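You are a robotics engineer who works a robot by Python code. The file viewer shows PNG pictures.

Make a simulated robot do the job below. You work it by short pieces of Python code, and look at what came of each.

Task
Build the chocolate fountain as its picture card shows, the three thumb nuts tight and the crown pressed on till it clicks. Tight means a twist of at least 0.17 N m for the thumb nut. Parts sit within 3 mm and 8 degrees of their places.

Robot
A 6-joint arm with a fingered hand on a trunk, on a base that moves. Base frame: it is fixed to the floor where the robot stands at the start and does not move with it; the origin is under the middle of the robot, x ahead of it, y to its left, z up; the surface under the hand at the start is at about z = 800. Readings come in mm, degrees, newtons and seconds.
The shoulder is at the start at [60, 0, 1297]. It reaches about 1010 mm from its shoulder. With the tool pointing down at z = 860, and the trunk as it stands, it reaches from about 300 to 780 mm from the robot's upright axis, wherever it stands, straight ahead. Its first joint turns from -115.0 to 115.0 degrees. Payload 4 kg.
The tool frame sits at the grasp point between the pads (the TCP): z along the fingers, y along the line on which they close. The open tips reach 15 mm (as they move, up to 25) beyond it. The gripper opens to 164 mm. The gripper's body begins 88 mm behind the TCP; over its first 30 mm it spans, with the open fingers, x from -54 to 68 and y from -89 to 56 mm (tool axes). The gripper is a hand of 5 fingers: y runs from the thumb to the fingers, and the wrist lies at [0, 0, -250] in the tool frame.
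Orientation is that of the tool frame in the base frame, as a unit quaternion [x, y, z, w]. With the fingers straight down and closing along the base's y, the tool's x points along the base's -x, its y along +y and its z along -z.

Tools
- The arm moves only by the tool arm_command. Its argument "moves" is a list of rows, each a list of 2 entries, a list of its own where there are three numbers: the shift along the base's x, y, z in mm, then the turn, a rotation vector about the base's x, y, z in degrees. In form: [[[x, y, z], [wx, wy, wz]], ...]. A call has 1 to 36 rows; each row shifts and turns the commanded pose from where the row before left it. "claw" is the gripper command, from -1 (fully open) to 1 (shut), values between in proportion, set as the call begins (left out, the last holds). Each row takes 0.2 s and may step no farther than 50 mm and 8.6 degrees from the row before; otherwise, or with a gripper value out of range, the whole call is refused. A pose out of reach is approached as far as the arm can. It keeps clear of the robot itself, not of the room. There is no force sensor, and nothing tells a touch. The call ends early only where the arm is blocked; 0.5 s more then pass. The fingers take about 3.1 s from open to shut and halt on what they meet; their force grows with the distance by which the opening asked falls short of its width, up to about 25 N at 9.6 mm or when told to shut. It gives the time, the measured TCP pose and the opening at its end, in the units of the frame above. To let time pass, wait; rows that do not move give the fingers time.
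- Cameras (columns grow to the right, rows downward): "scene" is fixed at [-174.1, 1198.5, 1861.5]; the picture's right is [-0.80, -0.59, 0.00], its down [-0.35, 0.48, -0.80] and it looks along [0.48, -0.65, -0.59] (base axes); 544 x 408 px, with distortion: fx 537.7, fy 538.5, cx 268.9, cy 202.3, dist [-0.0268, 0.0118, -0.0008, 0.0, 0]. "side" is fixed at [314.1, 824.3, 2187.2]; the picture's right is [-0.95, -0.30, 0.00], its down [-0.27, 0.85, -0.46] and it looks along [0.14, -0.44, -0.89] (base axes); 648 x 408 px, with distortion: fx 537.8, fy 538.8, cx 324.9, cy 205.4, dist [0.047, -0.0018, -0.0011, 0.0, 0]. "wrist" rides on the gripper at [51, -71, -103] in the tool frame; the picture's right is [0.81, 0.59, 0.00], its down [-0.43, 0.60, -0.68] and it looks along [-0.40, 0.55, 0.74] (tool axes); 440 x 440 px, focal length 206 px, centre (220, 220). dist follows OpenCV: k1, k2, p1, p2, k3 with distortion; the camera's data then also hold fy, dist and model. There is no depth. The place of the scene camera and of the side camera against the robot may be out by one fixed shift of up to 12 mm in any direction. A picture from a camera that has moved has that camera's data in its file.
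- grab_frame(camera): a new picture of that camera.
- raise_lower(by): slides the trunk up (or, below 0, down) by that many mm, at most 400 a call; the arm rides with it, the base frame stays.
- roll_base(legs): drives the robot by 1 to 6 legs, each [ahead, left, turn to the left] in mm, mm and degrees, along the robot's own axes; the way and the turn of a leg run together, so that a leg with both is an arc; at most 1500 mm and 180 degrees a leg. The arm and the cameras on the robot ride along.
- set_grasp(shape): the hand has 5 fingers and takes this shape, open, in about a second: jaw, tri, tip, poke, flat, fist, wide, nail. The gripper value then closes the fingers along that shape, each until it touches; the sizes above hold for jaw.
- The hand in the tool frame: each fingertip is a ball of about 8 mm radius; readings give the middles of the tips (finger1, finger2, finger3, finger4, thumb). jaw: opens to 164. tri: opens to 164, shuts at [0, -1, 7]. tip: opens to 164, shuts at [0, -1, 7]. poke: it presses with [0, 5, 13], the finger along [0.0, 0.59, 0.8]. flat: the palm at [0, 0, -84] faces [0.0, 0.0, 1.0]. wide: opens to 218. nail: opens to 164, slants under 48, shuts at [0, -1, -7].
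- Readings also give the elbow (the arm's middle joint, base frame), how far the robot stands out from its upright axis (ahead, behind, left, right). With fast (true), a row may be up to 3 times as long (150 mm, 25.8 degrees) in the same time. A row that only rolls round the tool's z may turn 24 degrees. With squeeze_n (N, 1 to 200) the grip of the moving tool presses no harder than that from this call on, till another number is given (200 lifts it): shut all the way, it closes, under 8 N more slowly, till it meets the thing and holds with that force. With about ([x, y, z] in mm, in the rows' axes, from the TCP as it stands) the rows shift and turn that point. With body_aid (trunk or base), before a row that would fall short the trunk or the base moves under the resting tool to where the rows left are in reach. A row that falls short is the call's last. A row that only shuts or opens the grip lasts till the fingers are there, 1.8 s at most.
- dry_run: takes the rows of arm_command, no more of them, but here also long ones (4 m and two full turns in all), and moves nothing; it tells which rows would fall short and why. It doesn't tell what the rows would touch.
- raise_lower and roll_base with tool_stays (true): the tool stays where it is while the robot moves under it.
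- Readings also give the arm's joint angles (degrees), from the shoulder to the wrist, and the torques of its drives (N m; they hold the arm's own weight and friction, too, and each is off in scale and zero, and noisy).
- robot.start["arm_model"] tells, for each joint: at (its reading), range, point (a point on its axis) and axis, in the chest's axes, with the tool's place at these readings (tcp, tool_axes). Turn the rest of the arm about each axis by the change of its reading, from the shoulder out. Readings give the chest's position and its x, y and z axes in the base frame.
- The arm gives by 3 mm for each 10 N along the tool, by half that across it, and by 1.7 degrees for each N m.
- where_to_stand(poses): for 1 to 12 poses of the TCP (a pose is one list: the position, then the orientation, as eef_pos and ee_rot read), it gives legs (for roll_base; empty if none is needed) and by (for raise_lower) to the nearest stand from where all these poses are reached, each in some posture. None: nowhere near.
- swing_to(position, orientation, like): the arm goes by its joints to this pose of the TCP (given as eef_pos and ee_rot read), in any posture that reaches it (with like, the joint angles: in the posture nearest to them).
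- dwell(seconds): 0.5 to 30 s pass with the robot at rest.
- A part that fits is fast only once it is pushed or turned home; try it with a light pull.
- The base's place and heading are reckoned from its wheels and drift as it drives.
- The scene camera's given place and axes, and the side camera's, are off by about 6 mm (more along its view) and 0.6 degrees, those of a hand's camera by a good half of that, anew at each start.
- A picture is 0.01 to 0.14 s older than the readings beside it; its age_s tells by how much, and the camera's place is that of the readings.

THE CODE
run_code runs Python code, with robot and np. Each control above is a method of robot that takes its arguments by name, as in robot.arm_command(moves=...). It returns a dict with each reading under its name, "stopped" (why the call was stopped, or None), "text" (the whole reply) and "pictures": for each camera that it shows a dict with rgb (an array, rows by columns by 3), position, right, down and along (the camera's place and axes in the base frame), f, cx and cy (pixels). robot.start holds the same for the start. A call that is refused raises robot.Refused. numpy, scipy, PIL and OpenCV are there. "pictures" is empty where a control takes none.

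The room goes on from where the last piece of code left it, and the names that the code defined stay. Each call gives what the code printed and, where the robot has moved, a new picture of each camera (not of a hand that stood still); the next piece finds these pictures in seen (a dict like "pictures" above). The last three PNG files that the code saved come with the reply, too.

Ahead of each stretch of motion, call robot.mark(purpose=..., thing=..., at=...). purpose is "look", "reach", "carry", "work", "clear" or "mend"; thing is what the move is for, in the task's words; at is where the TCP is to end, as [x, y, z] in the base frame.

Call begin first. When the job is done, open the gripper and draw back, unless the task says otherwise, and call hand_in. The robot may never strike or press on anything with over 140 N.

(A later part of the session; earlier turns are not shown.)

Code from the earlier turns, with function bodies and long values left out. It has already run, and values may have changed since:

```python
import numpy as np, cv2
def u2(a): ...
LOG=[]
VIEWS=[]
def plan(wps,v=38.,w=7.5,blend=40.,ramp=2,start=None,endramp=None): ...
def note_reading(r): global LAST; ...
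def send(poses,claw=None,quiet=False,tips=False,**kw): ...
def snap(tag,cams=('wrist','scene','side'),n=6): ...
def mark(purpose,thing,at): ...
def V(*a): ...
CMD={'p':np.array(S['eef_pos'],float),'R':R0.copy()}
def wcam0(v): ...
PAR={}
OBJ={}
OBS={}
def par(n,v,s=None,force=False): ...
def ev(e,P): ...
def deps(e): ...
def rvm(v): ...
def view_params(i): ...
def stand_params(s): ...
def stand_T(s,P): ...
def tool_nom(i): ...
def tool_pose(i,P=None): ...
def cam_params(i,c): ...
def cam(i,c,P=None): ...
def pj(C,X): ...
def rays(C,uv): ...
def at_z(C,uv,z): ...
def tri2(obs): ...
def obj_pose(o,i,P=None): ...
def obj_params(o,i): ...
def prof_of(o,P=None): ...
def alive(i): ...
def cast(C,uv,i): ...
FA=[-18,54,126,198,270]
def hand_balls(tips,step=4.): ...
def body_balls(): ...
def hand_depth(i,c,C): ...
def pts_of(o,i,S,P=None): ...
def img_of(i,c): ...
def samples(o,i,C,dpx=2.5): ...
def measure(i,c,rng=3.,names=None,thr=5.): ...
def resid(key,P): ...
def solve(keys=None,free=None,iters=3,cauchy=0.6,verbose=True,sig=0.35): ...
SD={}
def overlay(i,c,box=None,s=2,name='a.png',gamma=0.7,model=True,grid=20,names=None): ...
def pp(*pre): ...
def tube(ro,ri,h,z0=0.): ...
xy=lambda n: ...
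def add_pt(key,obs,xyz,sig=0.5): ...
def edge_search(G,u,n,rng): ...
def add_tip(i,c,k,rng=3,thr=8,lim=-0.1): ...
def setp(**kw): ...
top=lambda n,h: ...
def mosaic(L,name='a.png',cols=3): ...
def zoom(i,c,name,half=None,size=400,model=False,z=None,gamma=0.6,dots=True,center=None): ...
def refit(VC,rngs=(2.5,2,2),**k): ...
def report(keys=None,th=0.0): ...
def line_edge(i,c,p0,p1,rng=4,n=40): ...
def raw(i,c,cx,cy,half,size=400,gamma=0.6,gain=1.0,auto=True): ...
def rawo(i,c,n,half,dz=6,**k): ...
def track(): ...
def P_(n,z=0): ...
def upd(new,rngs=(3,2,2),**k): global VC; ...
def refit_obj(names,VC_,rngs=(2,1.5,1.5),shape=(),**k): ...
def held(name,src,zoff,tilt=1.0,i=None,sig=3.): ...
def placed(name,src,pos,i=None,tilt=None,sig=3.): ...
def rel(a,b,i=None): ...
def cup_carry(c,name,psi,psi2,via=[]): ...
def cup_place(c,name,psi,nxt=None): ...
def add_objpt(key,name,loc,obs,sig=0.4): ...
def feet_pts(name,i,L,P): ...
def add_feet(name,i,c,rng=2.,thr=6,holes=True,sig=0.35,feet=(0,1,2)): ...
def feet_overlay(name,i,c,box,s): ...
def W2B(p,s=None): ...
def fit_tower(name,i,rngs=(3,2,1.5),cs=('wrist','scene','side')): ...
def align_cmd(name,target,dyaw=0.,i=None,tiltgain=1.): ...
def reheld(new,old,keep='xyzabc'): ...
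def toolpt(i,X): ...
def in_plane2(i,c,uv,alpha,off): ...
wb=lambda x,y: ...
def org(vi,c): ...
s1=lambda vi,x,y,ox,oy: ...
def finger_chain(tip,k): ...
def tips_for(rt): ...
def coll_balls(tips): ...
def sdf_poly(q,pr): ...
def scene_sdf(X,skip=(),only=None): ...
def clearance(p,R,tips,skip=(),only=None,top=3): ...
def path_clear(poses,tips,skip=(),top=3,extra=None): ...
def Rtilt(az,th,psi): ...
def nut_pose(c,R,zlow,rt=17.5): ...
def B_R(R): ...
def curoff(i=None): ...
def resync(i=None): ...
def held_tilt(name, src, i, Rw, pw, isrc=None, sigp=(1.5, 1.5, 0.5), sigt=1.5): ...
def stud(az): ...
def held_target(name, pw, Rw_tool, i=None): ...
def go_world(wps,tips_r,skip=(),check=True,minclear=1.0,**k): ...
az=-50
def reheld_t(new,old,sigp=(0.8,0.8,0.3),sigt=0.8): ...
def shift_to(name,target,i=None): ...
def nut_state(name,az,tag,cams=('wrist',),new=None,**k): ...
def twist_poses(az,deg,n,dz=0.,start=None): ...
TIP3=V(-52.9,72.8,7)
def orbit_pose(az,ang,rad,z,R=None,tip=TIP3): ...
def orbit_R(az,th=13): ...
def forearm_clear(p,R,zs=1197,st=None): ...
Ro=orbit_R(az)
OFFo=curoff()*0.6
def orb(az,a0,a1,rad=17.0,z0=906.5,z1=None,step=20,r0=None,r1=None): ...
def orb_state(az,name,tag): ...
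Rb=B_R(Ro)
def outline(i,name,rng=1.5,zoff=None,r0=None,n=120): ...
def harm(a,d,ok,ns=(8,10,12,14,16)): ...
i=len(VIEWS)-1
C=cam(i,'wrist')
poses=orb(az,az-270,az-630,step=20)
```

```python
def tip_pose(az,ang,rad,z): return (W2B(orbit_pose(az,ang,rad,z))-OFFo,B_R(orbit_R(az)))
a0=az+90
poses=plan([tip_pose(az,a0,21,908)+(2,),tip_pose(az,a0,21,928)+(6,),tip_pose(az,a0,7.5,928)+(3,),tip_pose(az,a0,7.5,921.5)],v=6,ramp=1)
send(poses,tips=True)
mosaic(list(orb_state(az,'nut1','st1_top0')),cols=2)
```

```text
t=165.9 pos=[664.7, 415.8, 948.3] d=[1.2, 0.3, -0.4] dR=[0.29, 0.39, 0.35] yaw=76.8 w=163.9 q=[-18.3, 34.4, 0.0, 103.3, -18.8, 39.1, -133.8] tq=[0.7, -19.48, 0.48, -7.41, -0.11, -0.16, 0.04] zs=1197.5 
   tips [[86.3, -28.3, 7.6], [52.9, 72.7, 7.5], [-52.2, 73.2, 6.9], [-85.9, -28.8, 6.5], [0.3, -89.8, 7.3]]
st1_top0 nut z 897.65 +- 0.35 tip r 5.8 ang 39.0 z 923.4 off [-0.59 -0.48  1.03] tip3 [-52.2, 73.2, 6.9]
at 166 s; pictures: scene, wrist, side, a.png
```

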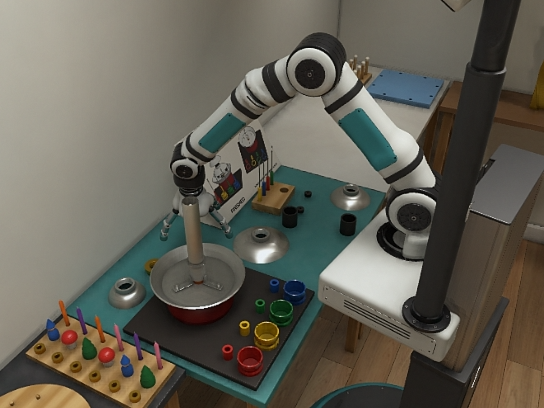

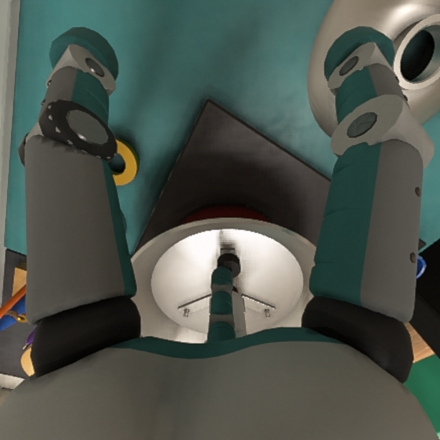

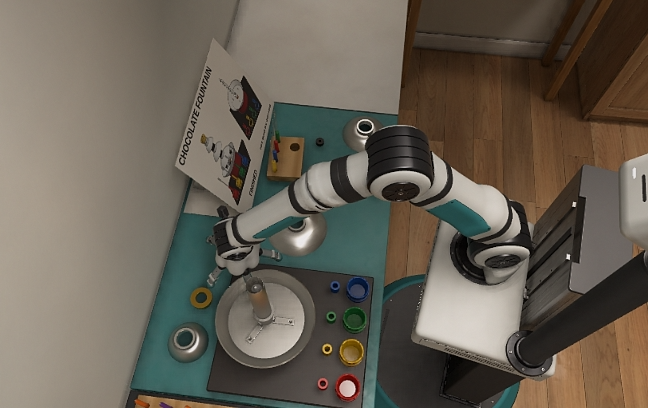

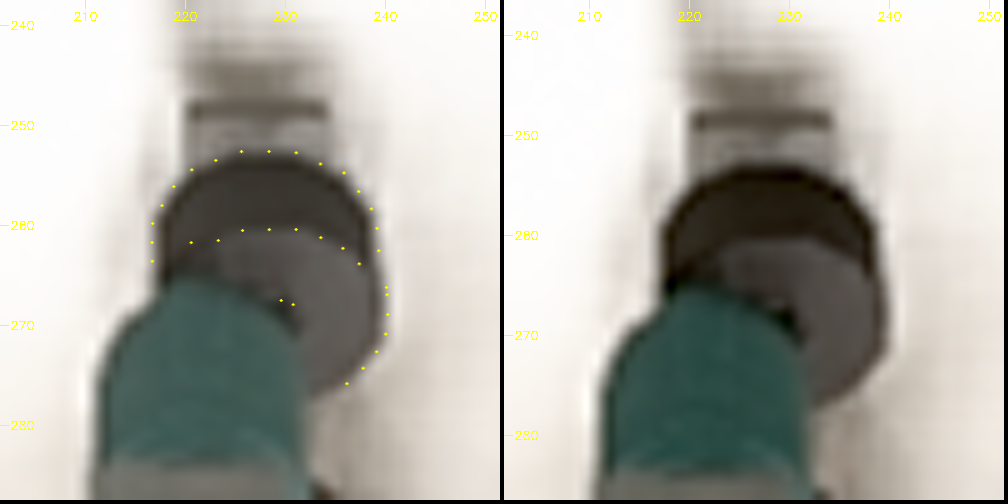

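```python
poses=[tip_pose(az,a0,9,920.2)]+orb(az,a0,a0-360,rad=9.5,z0=920.2,z1=919.0,step=24)
send(poses,tips=True)
mosaic(list(orb_state(az,'nut1','st1_top1')),cols=2)
```

```text
t=169.6 pos=[665.1, 416.4, 945.5] d=[0.0, -0.4, -0.7] dR=[0.05, 0.53, 0.58] yaw=77.1 w=163.9 q=[-18.4, 34.9, 0.0, 102.9, -18.8, 39.1, -133.9] tq=[2.39, -20.59, 0.9, -7.98, -0.46, -0.5, 0.08] zs=1197.1 
   tips [[86.3, -28.3, 7.6], [52.9, 72.7, 7.5], [-52.1, 80.6, 4.2], [-85.9, -28.8, 6.5], [0.2, -90.8, 6.8]]
st1_top1 nut z 897.75 +- 0.34 tip r 7.7 ang 109.0 z 922.0 off [-1.43  0.    0.8 ] tip3 [-52.1, 80.6, 4.2]
at 170 s; pictures: scene, wrist, side, a.png
```

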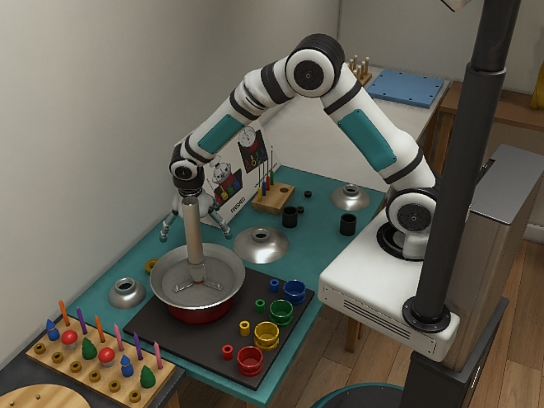

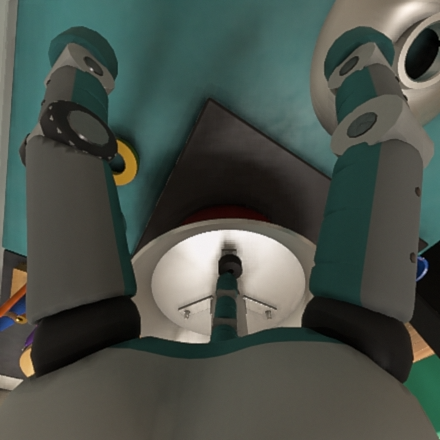

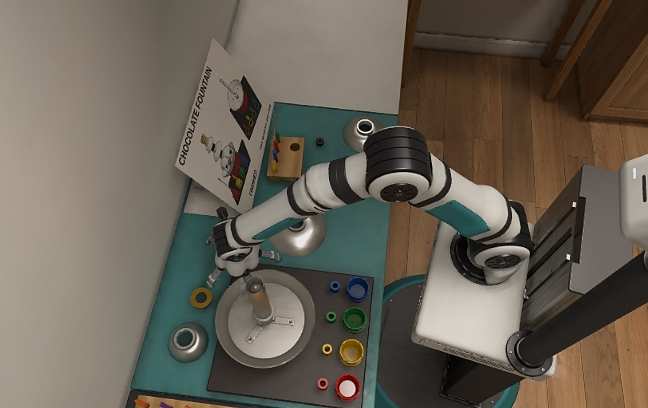

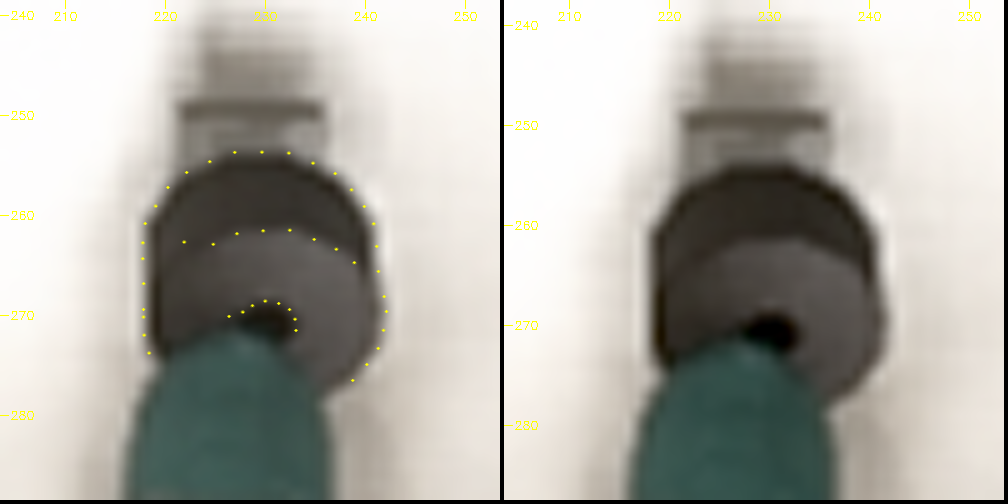

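```python
def nut_phase(vi,nm):
    C=cam(vi,'wrist'); R,p=obj_pose(OBJ[nm],vi); d=C['o']-p; ac=np.degrees(np.arctan2(d[1],d[0]))
    a1,d1,ok1=outline(vi,nm,zoff=PAR['Nut.hn']); a2,d2,ok2=outline(vi,nm)
    rel1=np.abs((a1-ac+180)%360-180)
    m1=ok1&(rel1<78); m2=ok2&((rel1>100)); m3=ok2&(rel1<75)
    return [harm(a,d_,m,ns=(12,))[0][1:] if m.sum()>20 else None for a,d_,m in ((a1,d1,m1),(a2,d2,m2),(a2,d2,m3))],(a1[m1],d1[m1])
ims=[]
for vi in range(53,len(VIEWS)):
    nm=f'nut1_{vi}'; ph,(a,d)=nut_phase(vi,nm); print(vi,VIEWS[vi]['tag'],ph)
    u=pj(cam(vi,'wrist'),stud(az)+V(0,0,906))[0]; G=VIEWS[vi]['wrist']['f32']
    M=np.float32([[1/14,0,u[0]-20],[0,1/14,u[1]-20]]); a=cv2.warpAffine(G,M,(560,560),flags=cv2.INTER_LANCZOS4|cv2.WARP_INVERSE_MAP)
    ims.append(np.clip(255*(np.clip(a,0,255)/255)**0.55,0,255).astype(np.uint8))
mosaic(ims,cols=2)
for vi,nm in ((44,'nutC_h'),(46,'nutC_h'),(48,'nutC_h3'),(49,'nutC_h4'),(50,'nutC_h5')):
    a,d,ok=outline(vi,nm); print(vi,ok.sum(),harm(a,d,ok,ns=(12,)))
```

```text
53 st1_orb1 [(0.12, 19.7), (0.116, 12.2), (0.374, 20.6)]
54 st1_orb2 [(0.076, 27.0), (0.182, 5.3), (0.264, 21.8)]
55 st1_top0 [(0.161, 25.7), None, (0.209, 20.0)]
56 st1_top1 [(0.152, 26.8), None, (0.262, 23.2)]
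44 40 [(12, 0.151, 2.5)]
46 38 [(12, 0.124, 29.5)]
48 32 [(12, 0.066, 8.8)]
49 39 [(12, 0.127, 26.6)]
50 40 [(12, 0.087, 19.3)]
at 170 s; pictures: a.png
```

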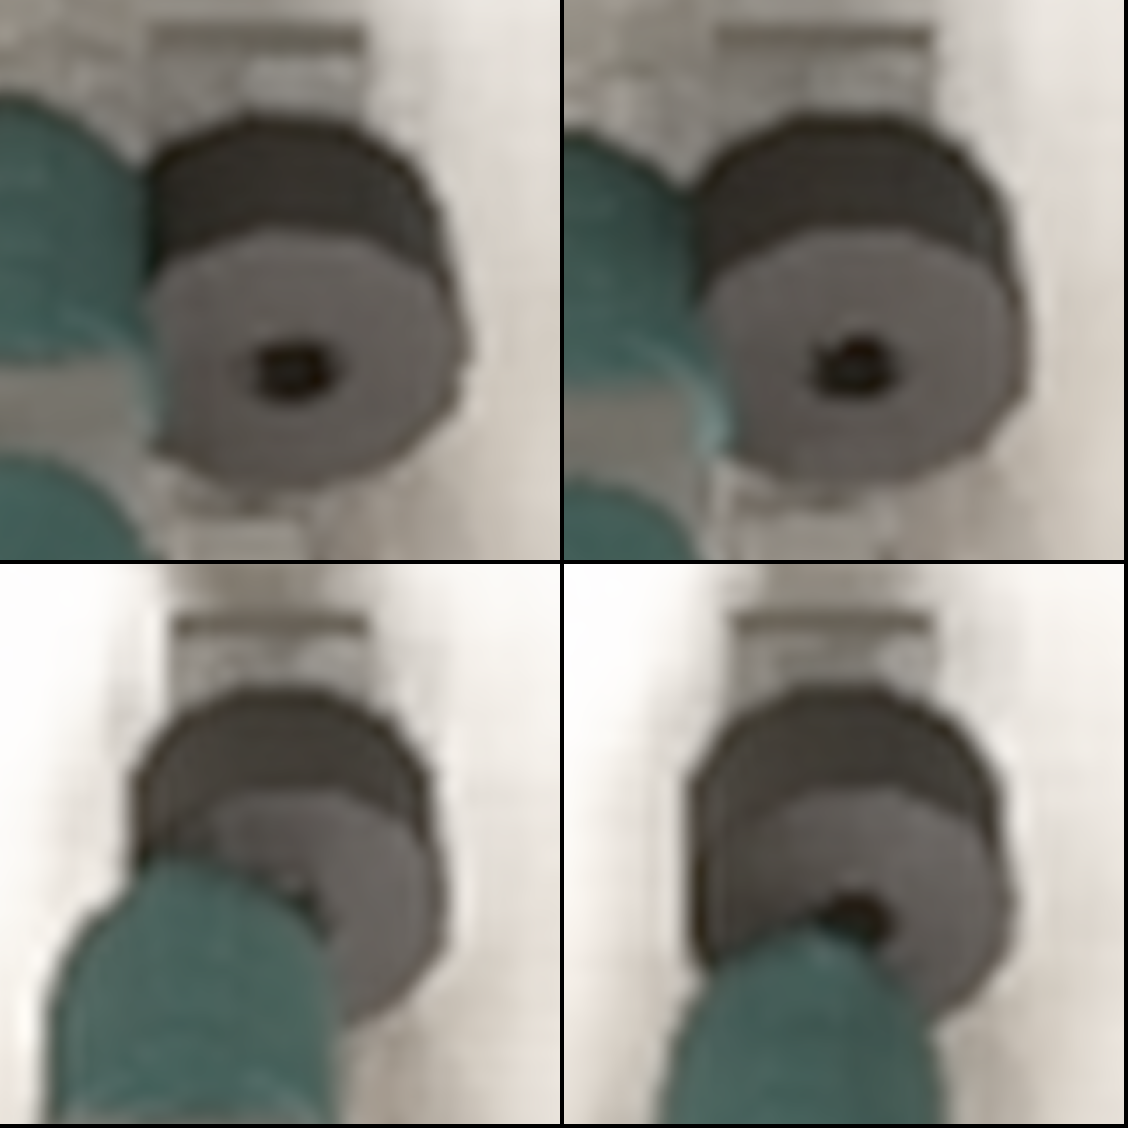

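```python
poses=plan([tip_pose(az,a0,9.5,927)+(3,),tip_pose(az,a0,22,927)+(5,),tip_pose(az,a0,22,906.5)],v=7,ramp=1)
poses+=[tip_pose(az,a0-5,16,906.5),tip_pose(az,a0-20,12,906.5)]+orb(az,a0-20,a0-360,rad=11,z0=906.5,step=20)
send(poses,tips=True)
mosaic(list(orb_state(az,'nut1','st1_orb3')),cols=2); print(nut_phase(len(VIEWS)-1,f'nut1_{len(VIEWS)-1}')[0])
```

```text
t=175.3 pos=[667.5, 417.1, 933.8] d=[1.3, -0.6, 0.1] dR=[-0.14, 0.03, 0.19] yaw=76.7 w=163.4 q=[-18.6, 36.4, 0.0, 102.7, -20.1, 37.6, -132.0] tq=[0.08, -20.43, 0.54, -6.2, -0.35, 0.51, -0.2] zs=1198.3 
   tips [[86.3, -28.3, 7.6], [52.9, 72.7, 7.5], [-53.7, 63.5, 9.1], [-85.9, -28.8, 6.5], [0.3, -90.0, 6.4]]
st1_orb3 nut z 897.16 +- 0.29 tip r 18.6 ang 15.0 z 905.7 off [-0.2  -0.47 -0.4 ] tip3 [-53.7, 63.5, 9.1]
[(0.161, 6.5), (0.069, 5.4), (0.123, 22.4)]
at 175 s; pictures: scene, wrist, side, a.png
```

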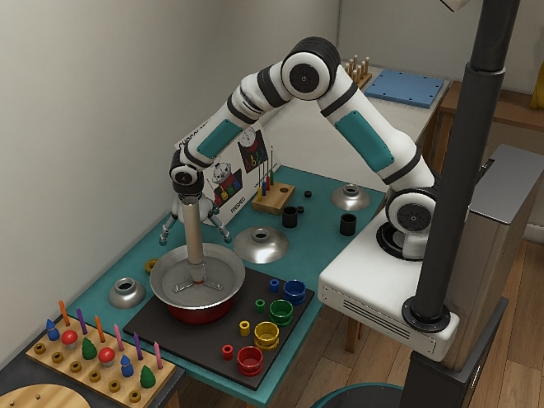

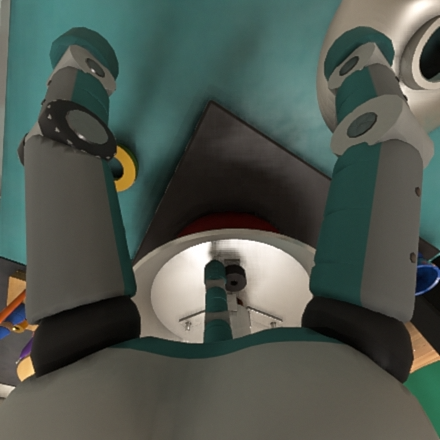

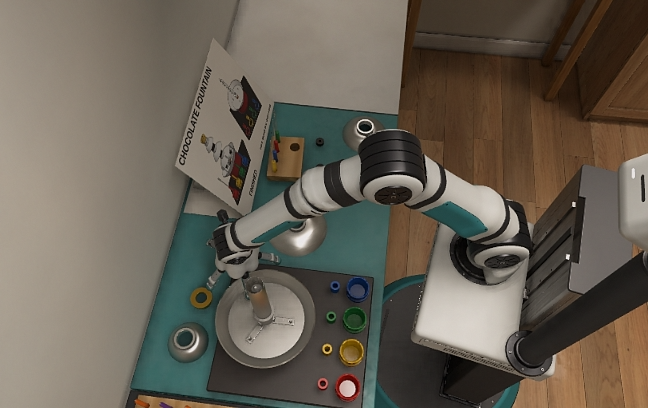

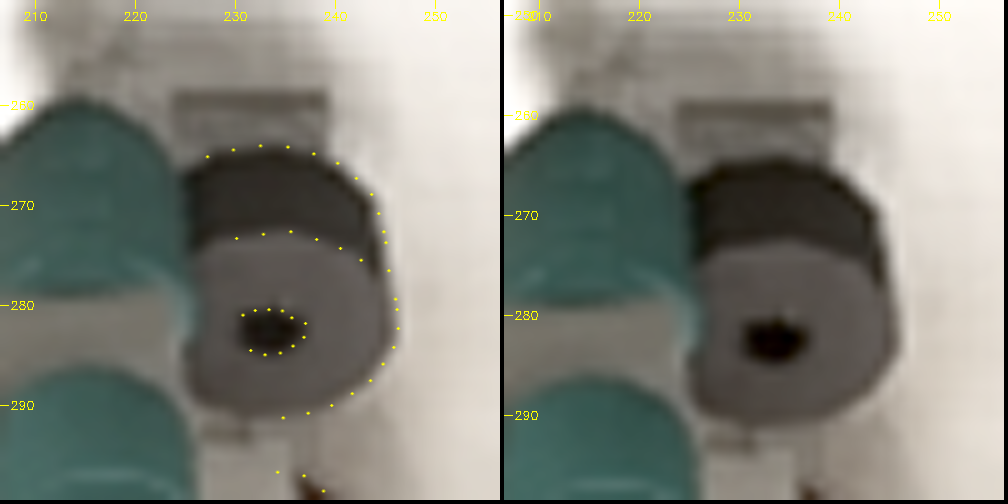

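```python
from scipy.optimize import minimize
def close_on_nut(p,R,c,zb,reff=6.2):
    tips=[]
    rts=np.arange(30,7.9,-0.25)
    for a in FA:
        X=(np.outer(rts,u2(a))+V(0,0,6.3))@R.T+p; q=np.c_[np.hypot(X[:,0]-c[0],X[:,1]-c[1])-12,np.abs(X[:,2]-(zb+10.2))-5.6]
        d=np.linalg.norm(np.maximum(q,0),axis=1)+np.minimum(q.max(1),0)-reff; j=np.argmax(d<0) if (d<0).any() else len(rts)-1
        rt=rts[j] if j==0 or d[j]>=0 else rts[j]+0.25*(-d[j])/(d[j-1]-d[j])
        tips.append(rt*u2(a)+V(0,0,6.3))
    return np.array(tips)
TOWP=prof_of(OBJ['tower2'])+[0,PAR['F.z0']]; BASP=prof_of(OBJ['basin']); F0=P_('F')
def fast_clear(p,R,tips):
    B=[]
    for k,t in enumerate(tips):
        ch=finger_chain(t,k)
        for a,b,r0,r1,n in zip(ch[:-1],ch[1:],(10,10,9.5),(10,9.5,9),(10,9,4)):
            s=np.linspace(0,1,n)[:,None]; B.append(np.c_[a+(b-a)*s,r0+(r1-r0)*s])
    B=np.concatenate(B+[PALM]); X=B[:,:3]@R.T+p; q=np.c_[np.hypot(X[:,0]-F0[0],X[:,1]-F0[1]),X[:,2]]
    T_=np.array(tips)@R.T+p
    return (sdf_poly(q,TOWP)-B[:,3]).min(),(sdf_poly(q,BASP)-B[:,3]).min(),T_[:,2].min()-901.0,T_[:,2]
PALM=np.array([[*(43*u2(a)[:2]),-97,13] for a in range(0,360,10)])
def grip_pose(az,phi,th,beta,dr,dt,zc):
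    # phi=0: finger 3 points at the tower; phi is the hand's turn about the vertical
    R=Rtilt(az+beta,th,az+180-54+phi); c=stud(az)+dr*u2(az)+dt*u2(az+90)+V(0,0,zc); return c-6.3*R[:,2],R
for zb in (897,894):
  for th in (18,21,24,27):
    for dr in (0,2):
        best=None
        for zc in np.arange(905,916,1.):
            rows=[]
            for phi in (0,9,18,27,36):
                p_,R_=grip_pose(az,phi,th,0,dr,0,zc); tp=close_on_nut(p_,R_,stud(az),zb); rows.append(fast_clear(p_,R_,tp))
            if min(r_[2] for r_ in rows)>-0.2 and best is None: best=(zc,rows)
        zc,rows=best; print(zb,th,dr,zc,' | '.join(f'{a:.1f} {b:.1f} top{(z.max()-zb-15.8):.1f}' for a,b,c,z in rows))
```

```text
897 18 0 907.0 -9.1 3.5 top0.1 | -7.9 2.6 top0.0 | -3.4 0.9 top-0.2 | 2.9 -0.1 top-0.6 | 9.8 -0.4 top-1.1
897 18 2 907.0 -8.4 3.9 top0.7 | -7.0 2.7 top0.7 | -2.4 1.2 top0.4 | 4.0 0.3 top-0.1 | 11.1 -0.0 top-0.7
897 21 0 908.0 -6.2 3.4 top2.1 | -4.8 0.9 top2.0 | -0.7 -0.9 top1.7 | 5.0 -2.0 top1.3 | 11.5 -2.3 top0.7
897 21 2 907.0 -5.6 2.5 top1.8 | -4.1 0.3 top1.7 | 0.1 -1.4 top1.4 | 6.1 -2.4 top0.9 | 12.9 -2.7 top0.2
897 24 0 909.0 -2.9 1.8 top3.7 | -1.7 -0.8 top3.7 | 1.9 -2.7 top3.4 | 7.1 -3.8 top3.0 | 13.2 -4.2 top2.4
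897 24 2 908.0 -2.4 1.0 top3.7 | -1.1 -1.4 top3.6 | 2.8 -3.2 top3.2 | 8.1 -4.2 top2.7 | 14.5 -4.6 top2.0
897 27 0 911.0 1.6 0.9 top5.6 | 2.7 -1.7 top5.6 | 5.6 -3.7 top5.4 | 9.8 -5.0 top5.1 | 15.0 -5.4 top4.6
897 27 2 910.0 1.8 0.1 top5.6 | 3.0 -2.4 top5.6 | 6.1 -4.2 top5.3 | 10.6 -5.4 top4.9 | 16.2 -5.8 top4.3
894 18 0 907.0 -9.0 3.5 top2.9 | -7.6 2.6 top2.8 | -3.2 0.9 top2.6 | 3.0 -0.1 top2.3 | 9.9 -0.4 top1.8
894 18 2 907.0 -8.1 3.9 top3.4 | -6.6 2.7 top3.3 | -2.1 1.2 top3.1 | 4.2 0.3 top2.7 | 11.2 -0.0 top2.2
894 21 0 908.0 -5.0 3.4 top4.5 | -3.6 0.9 top4.4 | 0.0 -0.9 top4.2 | 5.5 -2.0 top3.9 | 11.8 -2.3 top3.4
894 21 2 908.0 -4.1 3.2 top5.0 | -2.7 1.0 top4.9 | 1.1 -0.7 top4.7 | 6.6 -1.6 top4.3 | 13.1 -2.0 top3.8
894 24 0 909.0 -1.0 1.8 top5.7 | 0.1 -0.8 top5.6 | 3.4 -2.7 top5.5 | 8.1 -3.8 top5.2 | 13.7 -4.2 top4.8
894 24 2 909.0 0.3 1.7 top6.0 | 1.4 -0.7 top6.0 | 4.6 -2.5 top5.9 | 9.3 -3.5 top5.6 | 15.1 -3.9 top5.1
894 27 0 911.0 5.6 0.9 top6.2 | 6.4 -1.7 top6.2 | 8.8 -3.7 top6.2 | 12.2 -5.0 top6.2 | 16.5 -5.4 top6.2
894 27 2 910.0 5.9 0.1 top6.2 | 6.7 -2.4 top6.2 | 9.2 -4.2 top6.2 | 12.8 -5.4 top6.2 | 17.5 -5.8 top6.1
at 175 s; pictures: none, as the robot has not moved
```

```python
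import inspect
import os
from PIL import Image
for c in ['scene','side','wrist']:
    im=Image.fromarray(seen[c]['rgb']); im=im.resize((im.width*2,im.height*2),Image.LANCZOS); im.save(f'cur_{c}.png')
```

```text
# measure (i, c, rng=3.0, names=None, thr=5.0)
# solve (keys=None, free=None, iters=3, cauchy=0.6, verbose=True, sig=0.35)
# pp (*pre)
# tool_pose (i, P=None)
# obj_pose (o, i, P=None)
# cam (i, c, P=None)
# pj (C, X)
# at_z (C, uv, z)
# tri2 (obs)
# overlay (i, c, box=None, s=2, name='a.png', gamma=0.7, model=True, grid=20, names=None)
# ik (p, R, stand=(0, 0, 0), zs=1297.0, flip=False)
# note_reading (r)
at 175 s; pictures: cur_scene.png, cur_side.png, cur_wrist.png
```

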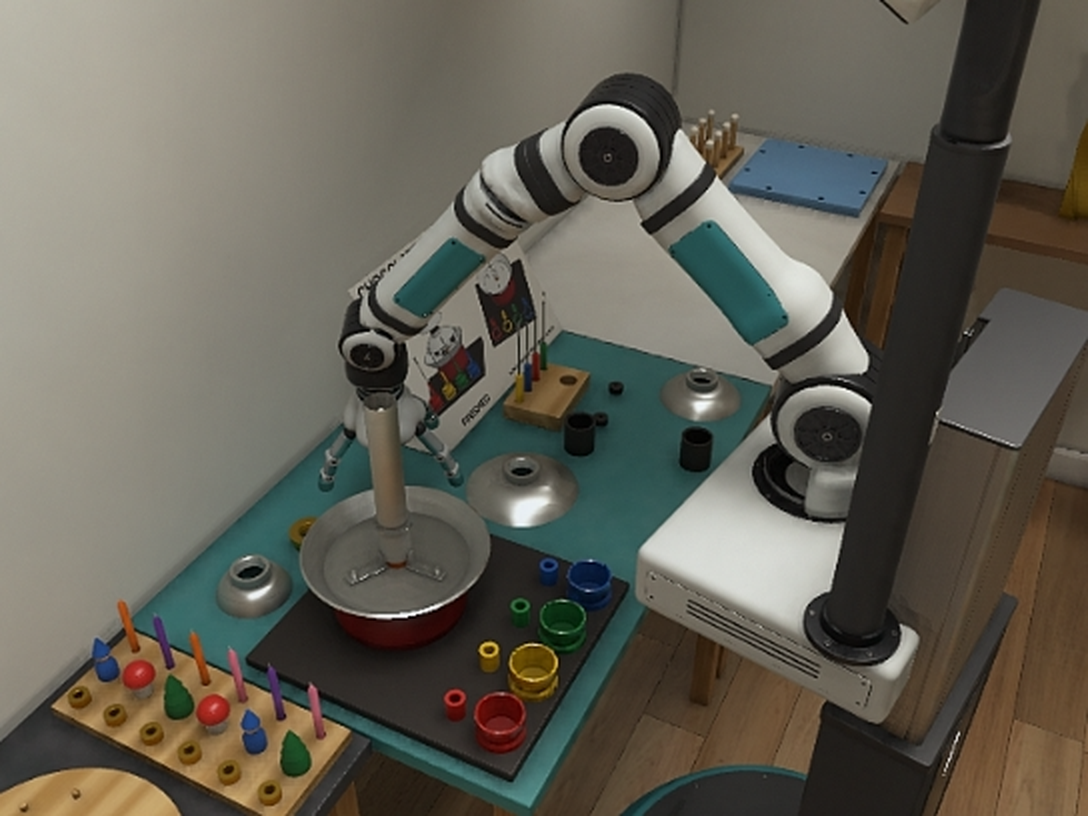

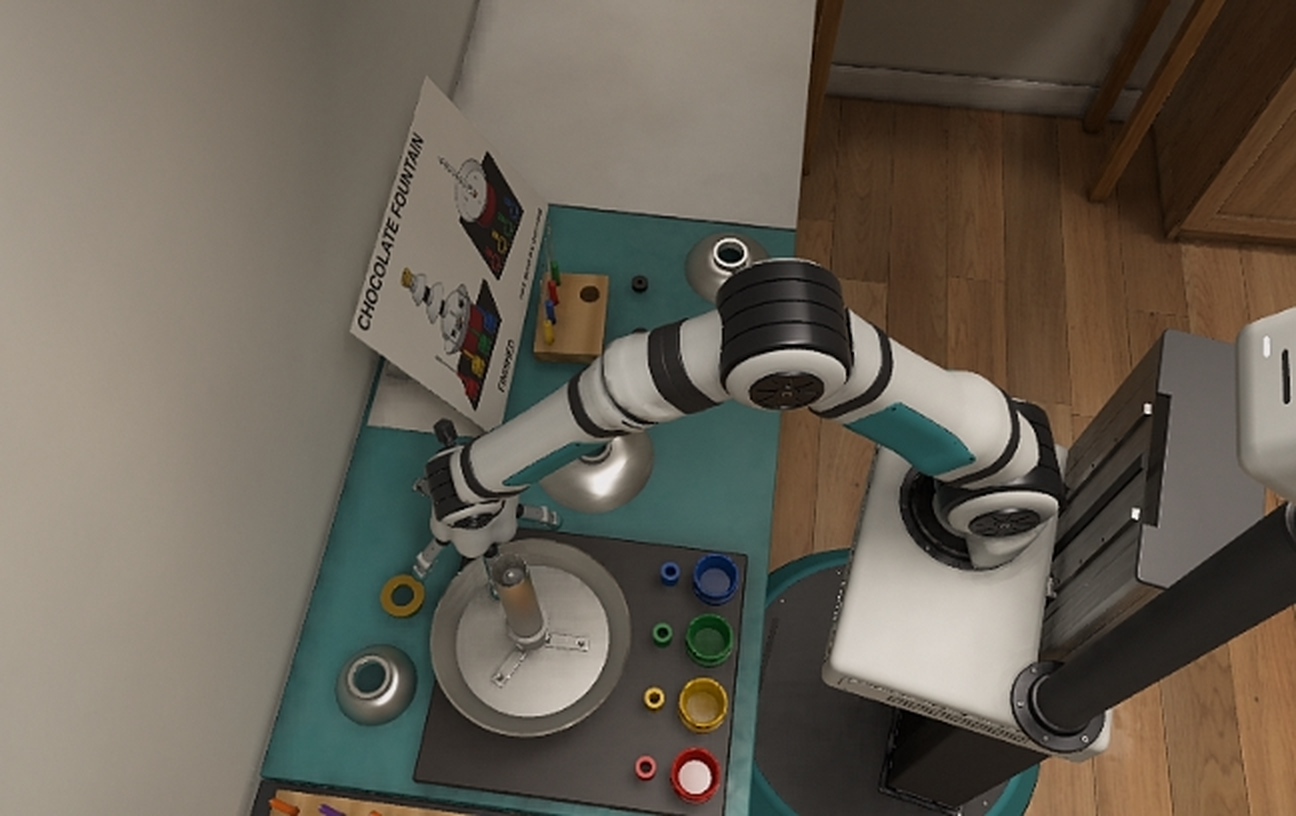

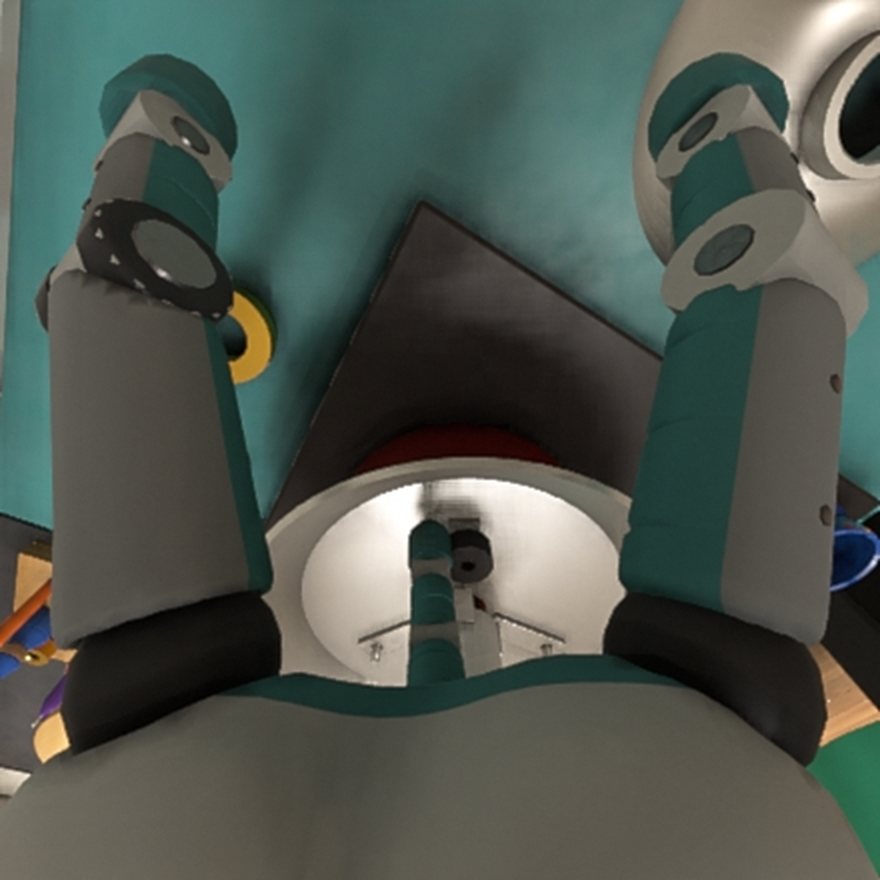

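```python
for L_ in LOG[-24:]:
    print(L_['t'],np.round(L_['cmd_p'],1),L_['eef_pos'],'w',L_['grip_width'],'tq',L_['joint torques'],'\n     ',L_['fingertips'])
for n in OBJ:
    if n.startswith('nut'): print(n,OBJ[n]['v0'],OBJ[n]['v1'],OBJ[n]['parent'],round(PAR[n+'.z'],2),round(SD.get(n+'.z',-1),2), VIEWS[min(OBJ[n]['v0'],len(VIEWS)-1)]['tag'],VIEWS[min(OBJ[n]['v0'],len(VIEWS)-1)]['r']['t'])
print(OFFo,TIP3,FA)
pp('Nut'); pp('Tow')
```

```text
123.5 [ 562.7  521.8 1111.3] [563.4, 522.7, 1110.2] w 34.3 tq [0.98, -22.02, 0.57, -6.84, 0.05, -0.09, -0.09] 
      [[24.3, -7.4, 6.0], [15.2, 18.8, 5.8], [-14.7, 17.5, 5.2], [-21.3, -7.1, 5.9], [0.0, -23.4, 6.2]]
124.4 [ 564.3  520.4 1106.1] [564.5, 520.9, 1105.6] w 34.3 tq [1.13, -21.53, 0.86, -7.31, 0.01, -0.01, 0.0] 
      [[24.3, -7.4, 6.0], [15.2, 18.8, 5.8], [-14.7, 17.5, 5.2], [-21.3, -7.1, 5.9], [0.0, -23.4, 6.2]]
126.7 [ 564.3  520.4 1087.8] [565.1, 521.2, 1088.7] w 34.3 tq [1.08, -20.78, 0.36, -5.97, -0.16, -0.12, 0.0] 
      [[24.3, -7.4, 6.0], [14.0, 20.2, 6.4], [-14.7, 17.5, 5.2], [-21.3, -7.1, 5.9], [0.0, -23.4, 6.2]]
128.0 [ 563.1  521.2 1088.6] [562.7, 522.2, 1088.3] w 60.4 tq [0.95, -20.22, 0.15, -6.38, -0.07, -0.01, -0.04] 
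      [[35.7, -11.9, 7.1], [22.0, 29.2, 6.2], [-21.9, 29.9, 7.1], [-35.2, -12.1, 6.5], [-0.5, -37.8, 5.7]]
131.2 [ 428.6  290.5 1063.4] [429.0, 292.6, 1063.0] w 60.1 tq [0.44, -14.71, 0.87, -3.28, 0.0, 0.08, -0.04] 
      [[36.3, -12.3, 6.7], [22.0, 29.2, 6.2], [-22.1, 32.0, 7.7], [-35.2, -12.1, 6.5], [-0.5, -37.8, 5.7]]
134.2 [428.6 290.5 863.4] [428.6, 291.7, 862.3] w 60.1 tq [1.11, -14.1, 0.41, -3.12, 0.1, 0.07, -0.05] 
      [[36.3, -12.3, 6.7], [22.0, 29.2, 6.2], [-22.1, 32.0, 7.7], [-35.2, -12.1, 6.5], [-0.5, -37.8, 5.7]]
136.1 [428.6 291.3 818.4] [427.7, 289.5, 818.0] w 34.0 tq [0.32, -15.24, 0.68, -1.4, 0.15, 0.24, -0.08] 
      [[22.7, -7.0, 6.3], [14.1, 19.8, 6.6], [-14.0, 19.1, 5.6], [-22.4, -8.1, 5.7], [-0.6, -24.5, 6.0]]
136.6 [428.3 292.3 816.8] [428.1, 290.8, 818.1] w 33.8 tq [-0.11, -14.45, 0.44, -0.88, -0.01, 0.54, 0.05] 
      [[22.9, -7.8, 6.5], [14.1, 19.8, 6.6], [-14.0, 19.1, 5.6], [-22.1, -6.9, 4.7], [-0.6, -24.5, 6.0]]
137.7 [428.3 292.3 816.8] [427.5, 292.7, 817.4] w 22.1 tq [1.01, -15.24, 0.34, -1.51, -0.06, 0.43, 0.05] 
      [[17.2, -6.1, 6.6], [10.3, 14.9, 5.6], [-10.5, 14.5, 6.3], [-16.5, -5.5, 4.8], [-0.1, -18.6, 6.1]]
139.7 [428.3 292.3 846.8] [428.1, 294.7, 844.3] w 22.9 tq [0.89, -15.21, 0.44, -3.02, 0.08, 0.19, 0.01] 
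      [[17.2, -6.1, 6.6], [10.3, 14.9, 5.6], [-11.1, 14.1, 6.2], [-16.5, -6.5, 4.8], [-0.7, -18.9, 5.6]]
143.6 [603.8 476.4 936.5] [603.4, 478.9, 936.9] w 24.1 tq [0.51, -20.47, 0.83, -7.44, 0.2, 0.07, -0.03] 
      [[17.1, -6.8, 5.9], [10.3, 14.9, 5.6], [-11.1, 14.1, 6.2], [-16.5, -6.5, 4.8], [-0.7, -18.9, 5.6]]
144.9 [603.8 474.5 925.6] [603.6, 477.0, 923.8] w 23.7 tq [0.74, -22.42, 0.24, -7.07, 0.09, 0.07, -0.01] 
      [[16.7, -5.9, 5.8], [10.3, 14.9, 5.6], [-10.0, 13.9, 6.4], [-16.5, -6.5, 4.8], [-0.7, -18.9, 5.6]]
146.0 [603.9 474.4 921.6] [602.7, 476.8, 922.1] w 24.9 tq [0.89, -22.46, 0.51, -7.44, 0.13, 0.11, -0.02] 
      [[17.9, -5.9, 6.5], [10.3, 14.9, 5.6], [-10.0, 13.9, 6.4], [-16.5, -6.5, 4.8], [-0.2, -17.8, 4.7]]
146.9 [603.9 474.4 918.6] [603.8, 476.5, 918.2] w 24.0 tq [1.27, -21.7, 1.1, -7.73, 0.07, -0.07, -0.01] 
      [[17.9, -5.9, 6.5], [10.3, 14.9, 5.6], [-10.0, 13.9, 6.4], [-15.4, -6.6, 3.6], [0.2, -18.7, 5.3]]
147.8 [603.9 474.4 915.6] [603.7, 474.7, 917.3] w 23.9 tq [2.47, -19.87, 0.48, -6.67, -0.25, -0.46, 0.0] 
      [[17.6, -6.0, 7.4], [10.3, 14.9, 5.6], [-9.5, 12.9, 6.0], [-15.4, -6.6, 3.6], [0.0, -18.4, 5.9]]
148.7 [603.8 474.2 915.6] [603.6, 474.8, 917.2] w 24.1 tq [1.96, -20.82, 0.4, -6.85, 0.01, -0.61, 0.06] 
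      [[17.6, -6.0, 7.4], [10.3, 14.9, 5.6], [-9.5, 12.9, 6.0], [-15.4, -6.6, 3.6], [0.0, -18.4, 5.9]]
150.0 [603.8 474.2 915.6] [604.5, 475.0, 915.2] w 30.8 tq [0.35, -21.71, 0.49, -7.04, 0.06, 0.08, -0.02] 
      [[22.4, -8.3, 6.7], [13.7, 17.9, 7.6], [-13.3, 18.1, 6.0], [-20.4, -7.3, 5.1], [-0.1, -22.4, 5.4]]
151.3 [635.8 435.7 953.6] [636.1, 436.7, 953.4] w 29.8 tq [0.38, -22.38, 0.92, -7.47, 0.03, 0.01, 0.02] 
      [[22.4, -8.3, 6.7], [13.7, 19.2, 6.7], [-14.1, 20.2, 6.6], [-23.4, -8.5, 6.8], [0.3, -22.5, 7.4]]
155.3 [672.5 392.  952.1] [672.7, 391.7, 951.8] w 163.8 tq [0.76, -21.83, 0.82, -7.29, -0.16, -0.09, 0.02] 
      [[86.3, -28.3, 7.6], [52.9, 72.7, 7.5], [-53.3, 73.9, 6.9], [-85.9, -28.8, 6.5], [0.3, -91.5, 7.4]]
159.8 [670.8 421.6 933.7] [671.5, 422.7, 932.7] w 163.7 tq [0.55, -22.28, 0.45, -6.36, -0.47, 0.26, -0.11] 
      [[86.3, -28.3, 7.6], [52.9, 72.7, 7.5], [-51.6, 69.0, 8.0], [-85.9, -28.8, 6.5], [0.3, -89.8, 7.3]]
163.9 [670.8 421.6 933.7] [670.5, 421.2, 932.4] w 163.8 tq [1.7, -21.97, 0.46, -6.04, -0.6, 0.37, -0.11] 
      [[86.3, -28.3, 7.6], [52.9, 72.7, 7.5], [-54.4, 70.8, 7.0], [-85.9, -28.8, 6.5], [0.3, -89.8, 7.3]]
165.9 [663.5 415.5 948.7] [664.7, 415.8, 948.3] w 163.9 tq [0.7, -19.48, 0.48, -7.41, -0.11, -0.16, 0.04] 
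      [[86.3, -28.3, 7.6], [52.9, 72.7, 7.5], [-52.2, 73.2, 6.9], [-85.9, -28.8, 6.5], [0.3, -89.8, 7.3]]
169.6 [665.1 416.8 946.2] [665.1, 416.4, 945.5] w 163.9 tq [2.39, -20.59, 0.9, -7.98, -0.46, -0.5, 0.08] 
      [[86.3, -28.3, 7.6], [52.9, 72.7, 7.5], [-52.1, 80.6, 4.2], [-85.9, -28.8, 6.5], [0.2, -90.8, 6.8]]
175.3 [666.2 417.7 933.7] [667.5, 417.1, 933.8] w 163.4 tq [0.08, -20.43, 0.54, -6.2, -0.35, 0.51, -0.2] 
      [[86.3, -28.3, 7.6], [52.9, 72.7, 7.5], [-53.7, 63.5, 9.1], [-85.9, -28.8, 6.5], [0.3, -90.0, 6.4]]
Traceback (most recent call last):
  File "code91", line 4, in <module>
    if n.startswith('nut'): print(n,OBJ[n]['v0'],OBJ[n]['v1'],OBJ[n]['parent'],round(PAR[n+'.z'],2),round(SD.get(n+'.z',-1),2), VIEWS[min(OBJ[n]['v0'],len(VIEWS)-1)]['tag'],VIEWS[min(OBJ[n]['v0'],len(VIEWS)-1)]['r']['t'])
                                                                                     ~~~^^^^^^^^
KeyError: 'nutA.z'
at 175 s; pictures: none, as the robot has not moved
```

```python
for n in OBJ:
    if n.startswith('nut'):
        v0=min(OBJ[n]['v0'],len(VIEWS)-1); R_,p_=obj_pose(OBJ[n],v0)
        print(n,OBJ[n]['v0'],OBJ[n]['v1'],OBJ[n]['parent'],np.round(p_,2),round(SD.get(n+'.z',-1),2), VIEWS[v0]['tag'],VIEWS[v0]['r']['t'])
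print(OFFo,TIP3,FA)
pp('Nut'); pp('Tow')
print(TOWP,BASP)
print(robot.start['arm_model'])
```

```text
nutA 0 1000000 world [613.83 -63.95 797.31] -1 start 0.0
nutB 0 1000000 world [584.66  25.53 797.31] -1 start 0.0
nutC 0 43 world [428.6  292.33 797.31] -1 start 0.0
nutC_g 43 44 tool [427.82 292.7  797.65] 0.43 nutC_grip 137.7
nutC_h 44 47 tool [426.72 294.42 826.12] 0.39 nutC_lift 139.7
nutC_h2 47 48 tool [601.59 476.42 902.75] 0.52 st1_touch 146.0
nutC_h3 48 49 tool [601.57 476.81 899.35] 0.54 st1_touch2 146.9
nutC_h4 49 50 tool [601.02 477.01 897.89] 0.4 st1_touch3 147.8
nutC_h5 50 51 tool [601.03 476.88 897.94] 0.39 st1_tw 148.7
nut1 51 52 world [601.52 475.94 897.56] 0.88 st1_off 151.3
nut1b 52 53 world [601.85 476.99 898.18] 1.18 st1_orb0 155.3
nut1_53 53 54 world [601.88 476.95 897.99] 0.29 st1_orb1 159.8
nut1_54 54 55 world [601.87 476.91 897.79] 0.29 st1_orb2 163.9
nut1_55 55 56 world [601.82 476.92 897.65] 0.35 st1_top0 165.9
nut1_56 56 57 world [601.78 476.91 897.75] 0.34 st1_top1 169.6
nut1_57 57 1000000 world [601.93 476.96 897.16] 0.29 st1_orb3 175.3
[-0.62 -0.3  -0.17] [-52.9  72.8   7. ] [-18, 54, 126, 198, 270]
Nut .ro=12.18(0.02) .ri=3.14(0.03) .h=15.91(0.07) .hn=5.02(0.11)
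Tow .ri=16.80(1.00) .ro=18.98(0.03) .h=250.45(0.15) .rc=24.96(0.03) .hc=69.90(0.13) .R=60.10(0.08) .t=3.79(0.18) .rh=3.33(0.06) .re=69.06(0.09) .w=8.02(0.04) .rt=17.75(0.05) .ch=-3.96(0.09)
[[  16.8   901.81]
 [  18.98  901.81]
 [  18.98  955.71]
 [  24.96  955.71]
 [  24.96  959.71]
 [  18.98  959.71]
 [  18.98 1136.29]
 [  17.75 1140.26]
 [  16.8  1140.26]] [[  0.   815.41]
 [ 84.   815.41]
 [ 84.   885.84]
 [ 88.   886.84]
 [119.94 913.72]
 [116.   913.72]
 [ 93.01 889.84]
 [  0.   889.84]]
{'at': [25.1, 16.5, 0.0, 126.7, -0.01, 36.8, -115.09], 'range': [[-112.0, 112.0], [-18.0, 155.0], [0.0, 0.0], [2.0, 147.0], [-164.0, 164.0], [-81.0, 81.0], [-172.0, 172.0]], 'point': [[58.8, -0.3, -99.6], [58.7, -0.3, 0.4], [85.9, -13.1, 101.9], [183.0, -58.7, 327.7], [281.5, -104.8, 247.5], [430.8, -174.6, 27.5], [430.9, -174.6, -42.5]], 'axis': [[0.001, 0.0002, -1.0], [0.4242, 0.9056, 0.0006], [0.0, 0.0, 0.0], [0.4242, 0.9056, 0.0006], [0.5432, -0.2539, -0.8003], [0.4241, 0.9056, 0.0005], [0.0009, 0.0002, -1.0]], 'slides': [False, False, False, False, False, False, False], 'tcp': [431.0, -174.6, -222.5], 'tool_axes': [[-1.0, 0.0, -0.0009], [0.0, 1.0, 0.0002], [0.0009, 0.0002, -1.0]]}
at 175 s; pictures: none, as the robot has not moved
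```

```python
def simorb(au,av,ph,kr,kl,mu,tau,R=18.5,n=2):
    K=np.array([kr,kl]); th=0.; turn=0.; F0_=tau/0.012; t0=None
    al=np.radians(np.arange(0,360*(n+1),3.)); 
    for j,a in enumerate(al):
        if j==120: t0=turn
        C=np.array([au*np.cos(a+ph),av*np.sin(a)])
        for it in range(60):
            er=np.array([np.cos(th),np.sin(th)]); et=np.array([-er[1],er[0]]); f=K*(C-R*er); N=-f@er; Ft=f@et
            if N<=0: th+= (np.arctan2(C[1],C[0])-th+np.pi)%(2*np.pi)-np.pi; break
            lim=min(F0_,mu*N)
            if abs(Ft)<=lim: break
            d=np.sign(Ft)*np.radians(1.0); th+=d
            if F0_<mu*N: turn+=d*R/12
    return (turn-t0)/(2*np.pi*n)
cases=[(kr,kl,mu,tau) for kr,kl in ((.15,.4),(.25,.4),(.35,.35)) for mu in (0.8,1.2) for tau in (0.01,0.02,0.03)]
print('cases',cases)
for au,av,ph in [(17,17,0),(11,11,0),(9,9,0),(7,7,0),(13,13,0),(7,11,0),(8,12,0.3),(9,11,0.3),(9,11,0.6),(11,11,0.3),(11,11,0.6),(11,9,0),(11,9,.4),(13,10,.4)]:
    print((au,av,ph),' '.join(f'{simorb(au,av,ph,*c,n=1):4.1f}' for c in cases))
L=[]
for i in (53,54,57):
    L.append(raw(i,'wrist',*pj(cam(i,'wrist'),stud(-50)+V(0,0,903))[0],25,500,gamma=0.6))
mosaic(L,'a.png',3)
```

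```text
cases [(0.15, 0.4, 0.8, 0.01), (0.15, 0.4, 0.8, 0.02), (0.15, 0.4, 0.8, 0.03), (0.15, 0.4, 1.2, 0.01), (0.15, 0.4, 1.2, 0.02), (0.15, 0.4, 1.2, 0.03), (0.25, 0.4, 0.8, 0.01), (0.25, 0.4, 0.8, 0.02), (0.25, 0.4, 0.8, 0.03), (0.25, 0.4, 1.2, 0.01), (0.25, 0.4, 1.2, 0.02), (0.25, 0.4, 1.2, 0.03), (0.35, 0.35, 0.8, 0.01), (0.35, 0.35, 0.8, 0.02), (0.35, 0.35, 0.8, 0.03), (0.35, 0.35, 1.2, 0.01), (0.35, 0.35, 1.2, 0.02), (0.35, 0.35, 1.2, 0.03)]
(17, 17, 0)  0.1  0.0  0.0  0.5  0.5 -0.3  0.0  0.0  0.0  0.5  0.0  0.0  0.0  0.0  0.0  0.0  0.0  0.0
(11, 11, 0)  0.0 -0.3 -0.2  0.0 -0.1 -0.2  1.5  1.5 -0.3  1.5  1.5  0.0  1.5  1.5  1.5  1.5  1.5  1.5
(9, 9, 0)  0.0 -0.2 -0.1  0.0  0.0 -0.1  1.5  0.0 -0.1  1.5  0.0  0.0  1.5  1.5  1.5  1.5  1.5  1.5
(7, 7, 0)  0.0 -0.1 -0.1  0.0  0.0  0.0  1.5  0.0  0.0  1.5  0.0  0.0  1.5  1.5  0.0  1.5  1.5  0.0
(13, 13, 0)  1.1 -0.4 -0.3  1.5 -0.3 -0.3  1.5  0.8  0.6  1.5  1.5  1.1  1.5  1.5  0.0  1.5  1.5  1.5
(7, 11, 0)  0.0 -0.2 -0.2  0.0  0.0 -0.1  1.5  0.0 -0.1  1.5  0.0  0.0  1.5  1.5  0.0  1.5  1.5  0.0
(8, 12, 0.3)  0.0 -0.2 -0.2  0.0  0.0 -0.1  1.5  1.5 -0.1  1.5  1.5  0.0  1.5  1.5  1.4  1.5  1.5  1.5
(9, 11, 0.3)  0.0 -0.2 -0.2  0.0  0.0 -0.1  1.5  1.5  0.0  1.5  1.5  0.0  1.5  1.5  1.5  1.5  1.5  1.5
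(9, 11, 0.6)  1.5 -0.1 -0.2  1.5  0.0  0.1  1.5  1.5  0.1  1.5  1.5  0.0  1.5  1.5  0.0  1.5  1.5  0.0
(11, 11, 0.3)  1.5 -0.3 -0.2  1.5  0.0 -0.1  1.5  1.5 -0.2  1.5  1.5  0.0  1.5  1.5  1.2  1.5  1.5  1.5
(11, 11, 0.6)  1.5 -0.2 -0.2  1.5  0.0  0.1  1.5  1.5  1.5  1.5  1.5  1.5  1.5  1.4  1.1  1.5  1.5  1.5
(11, 9, 0)  0.0 -0.2 -0.1  0.0 -0.1 -0.1  1.5  1.5 -0.2  1.5  1.5  0.0  1.5  1.5  1.5  1.5  1.5  1.5
(11, 9, 0.4)  0.0 -0.2 -0.1  0.0  0.0  0.0  1.5  1.5  0.0  1.5  1.5  0.0  1.5  1.5  1.5  1.5  1.5  1.5
(13, 10, 0.4)  1.5 -0.2 -0.1  1.5  0.0 -0.1  1.5  1.3  0.9  1.5  1.5  1.5  1.5  1.3  1.0  1.5  1.5  1.5
at 175 s; pictures: a.png
```

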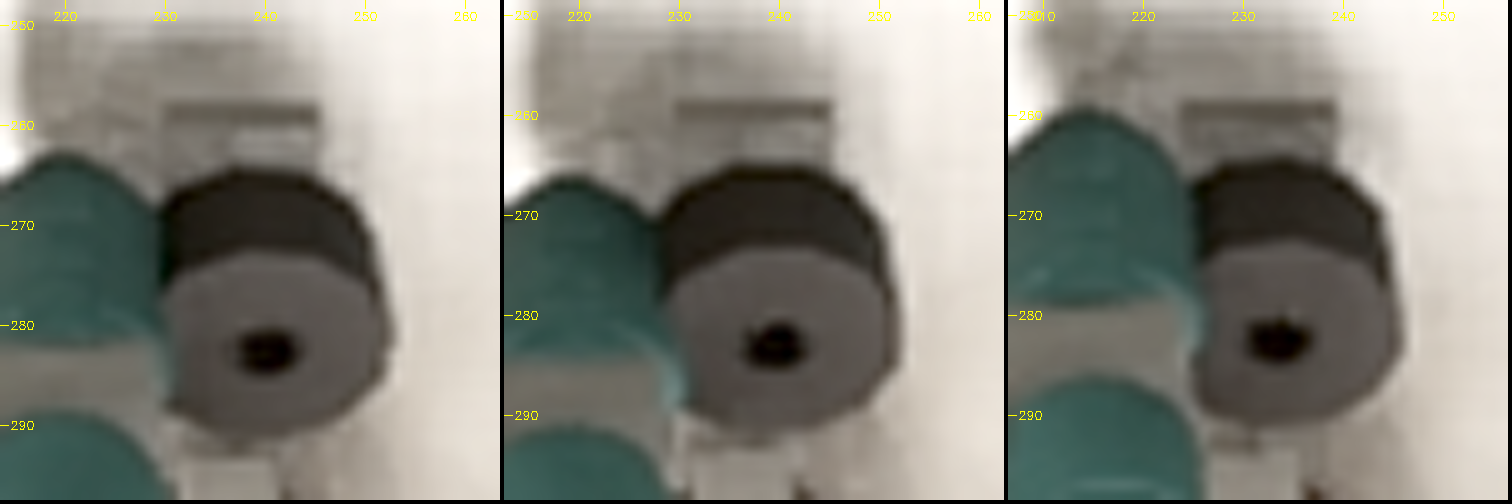

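```python
def ell_pose(az,a,au=12.,av=11.5,ph=0.55,z=906.5,s=1.):
    u=u2(az+180); v=u2(az+90); a=np.radians(a); C=s*(au*np.cos(a+ph)*u+av*np.sin(a)*v); R=orbit_R(az)
    return (W2B(stud(az)+C+V(0,0,z)-R@TIP3)-OFFo,B_R(R))
def ell(az,a0,a1,n,z0=906.5,z1=None,**k):
    z1=z0 if z1 is None else z1
    return [ell_pose(az,a0+(a1-a0)*j/n,z=z0+(z1-z0)*j/n,**k) for j in range(1,n+1)]
az=-50
poses=ell(az,60,810,36,906.5,905.8)
print(np.round(poses[0][0]-CMD['p'],1))
mark('work','thumb nut',poses[-1][0])
r=send(poses,tips=True)
a,b=orb_state(az,'nut1','st1_orb4'); mosaic([a,b],'a.png',2)
```

```text
[ 3.2 -3.3 -0. ]
t=183.0 pos=[671.1, 412.8, 933.5] d=[0.5, -0.4, 0.5] dR=[-0.17, 0.05, 0.51] yaw=77.1 w=163.6 q=[-18.0, 36.8, 0.0, 102.1, -20.0, 37.8, -132.9] tq=[0.47, -21.25, 0.46, -6.97, -0.06, 0.12, -0.09] zs=1198.3 
   tips [[86.3, -28.3, 7.6], [52.9, 72.7, 7.5], [-51.5, 65.7, 8.4], [-85.9, -28.8, 6.5], [0.3, -90.0, 6.4]]
st1_orb4 nut z 895.64 +- 0.3 tip r 19.5 ang -5.0 z 906.4 off [-0.27 -1.08  0.44] tip3 [-51.5, 65.7, 8.4]
at 183 s; pictures: scene, wrist, side, a.png
```

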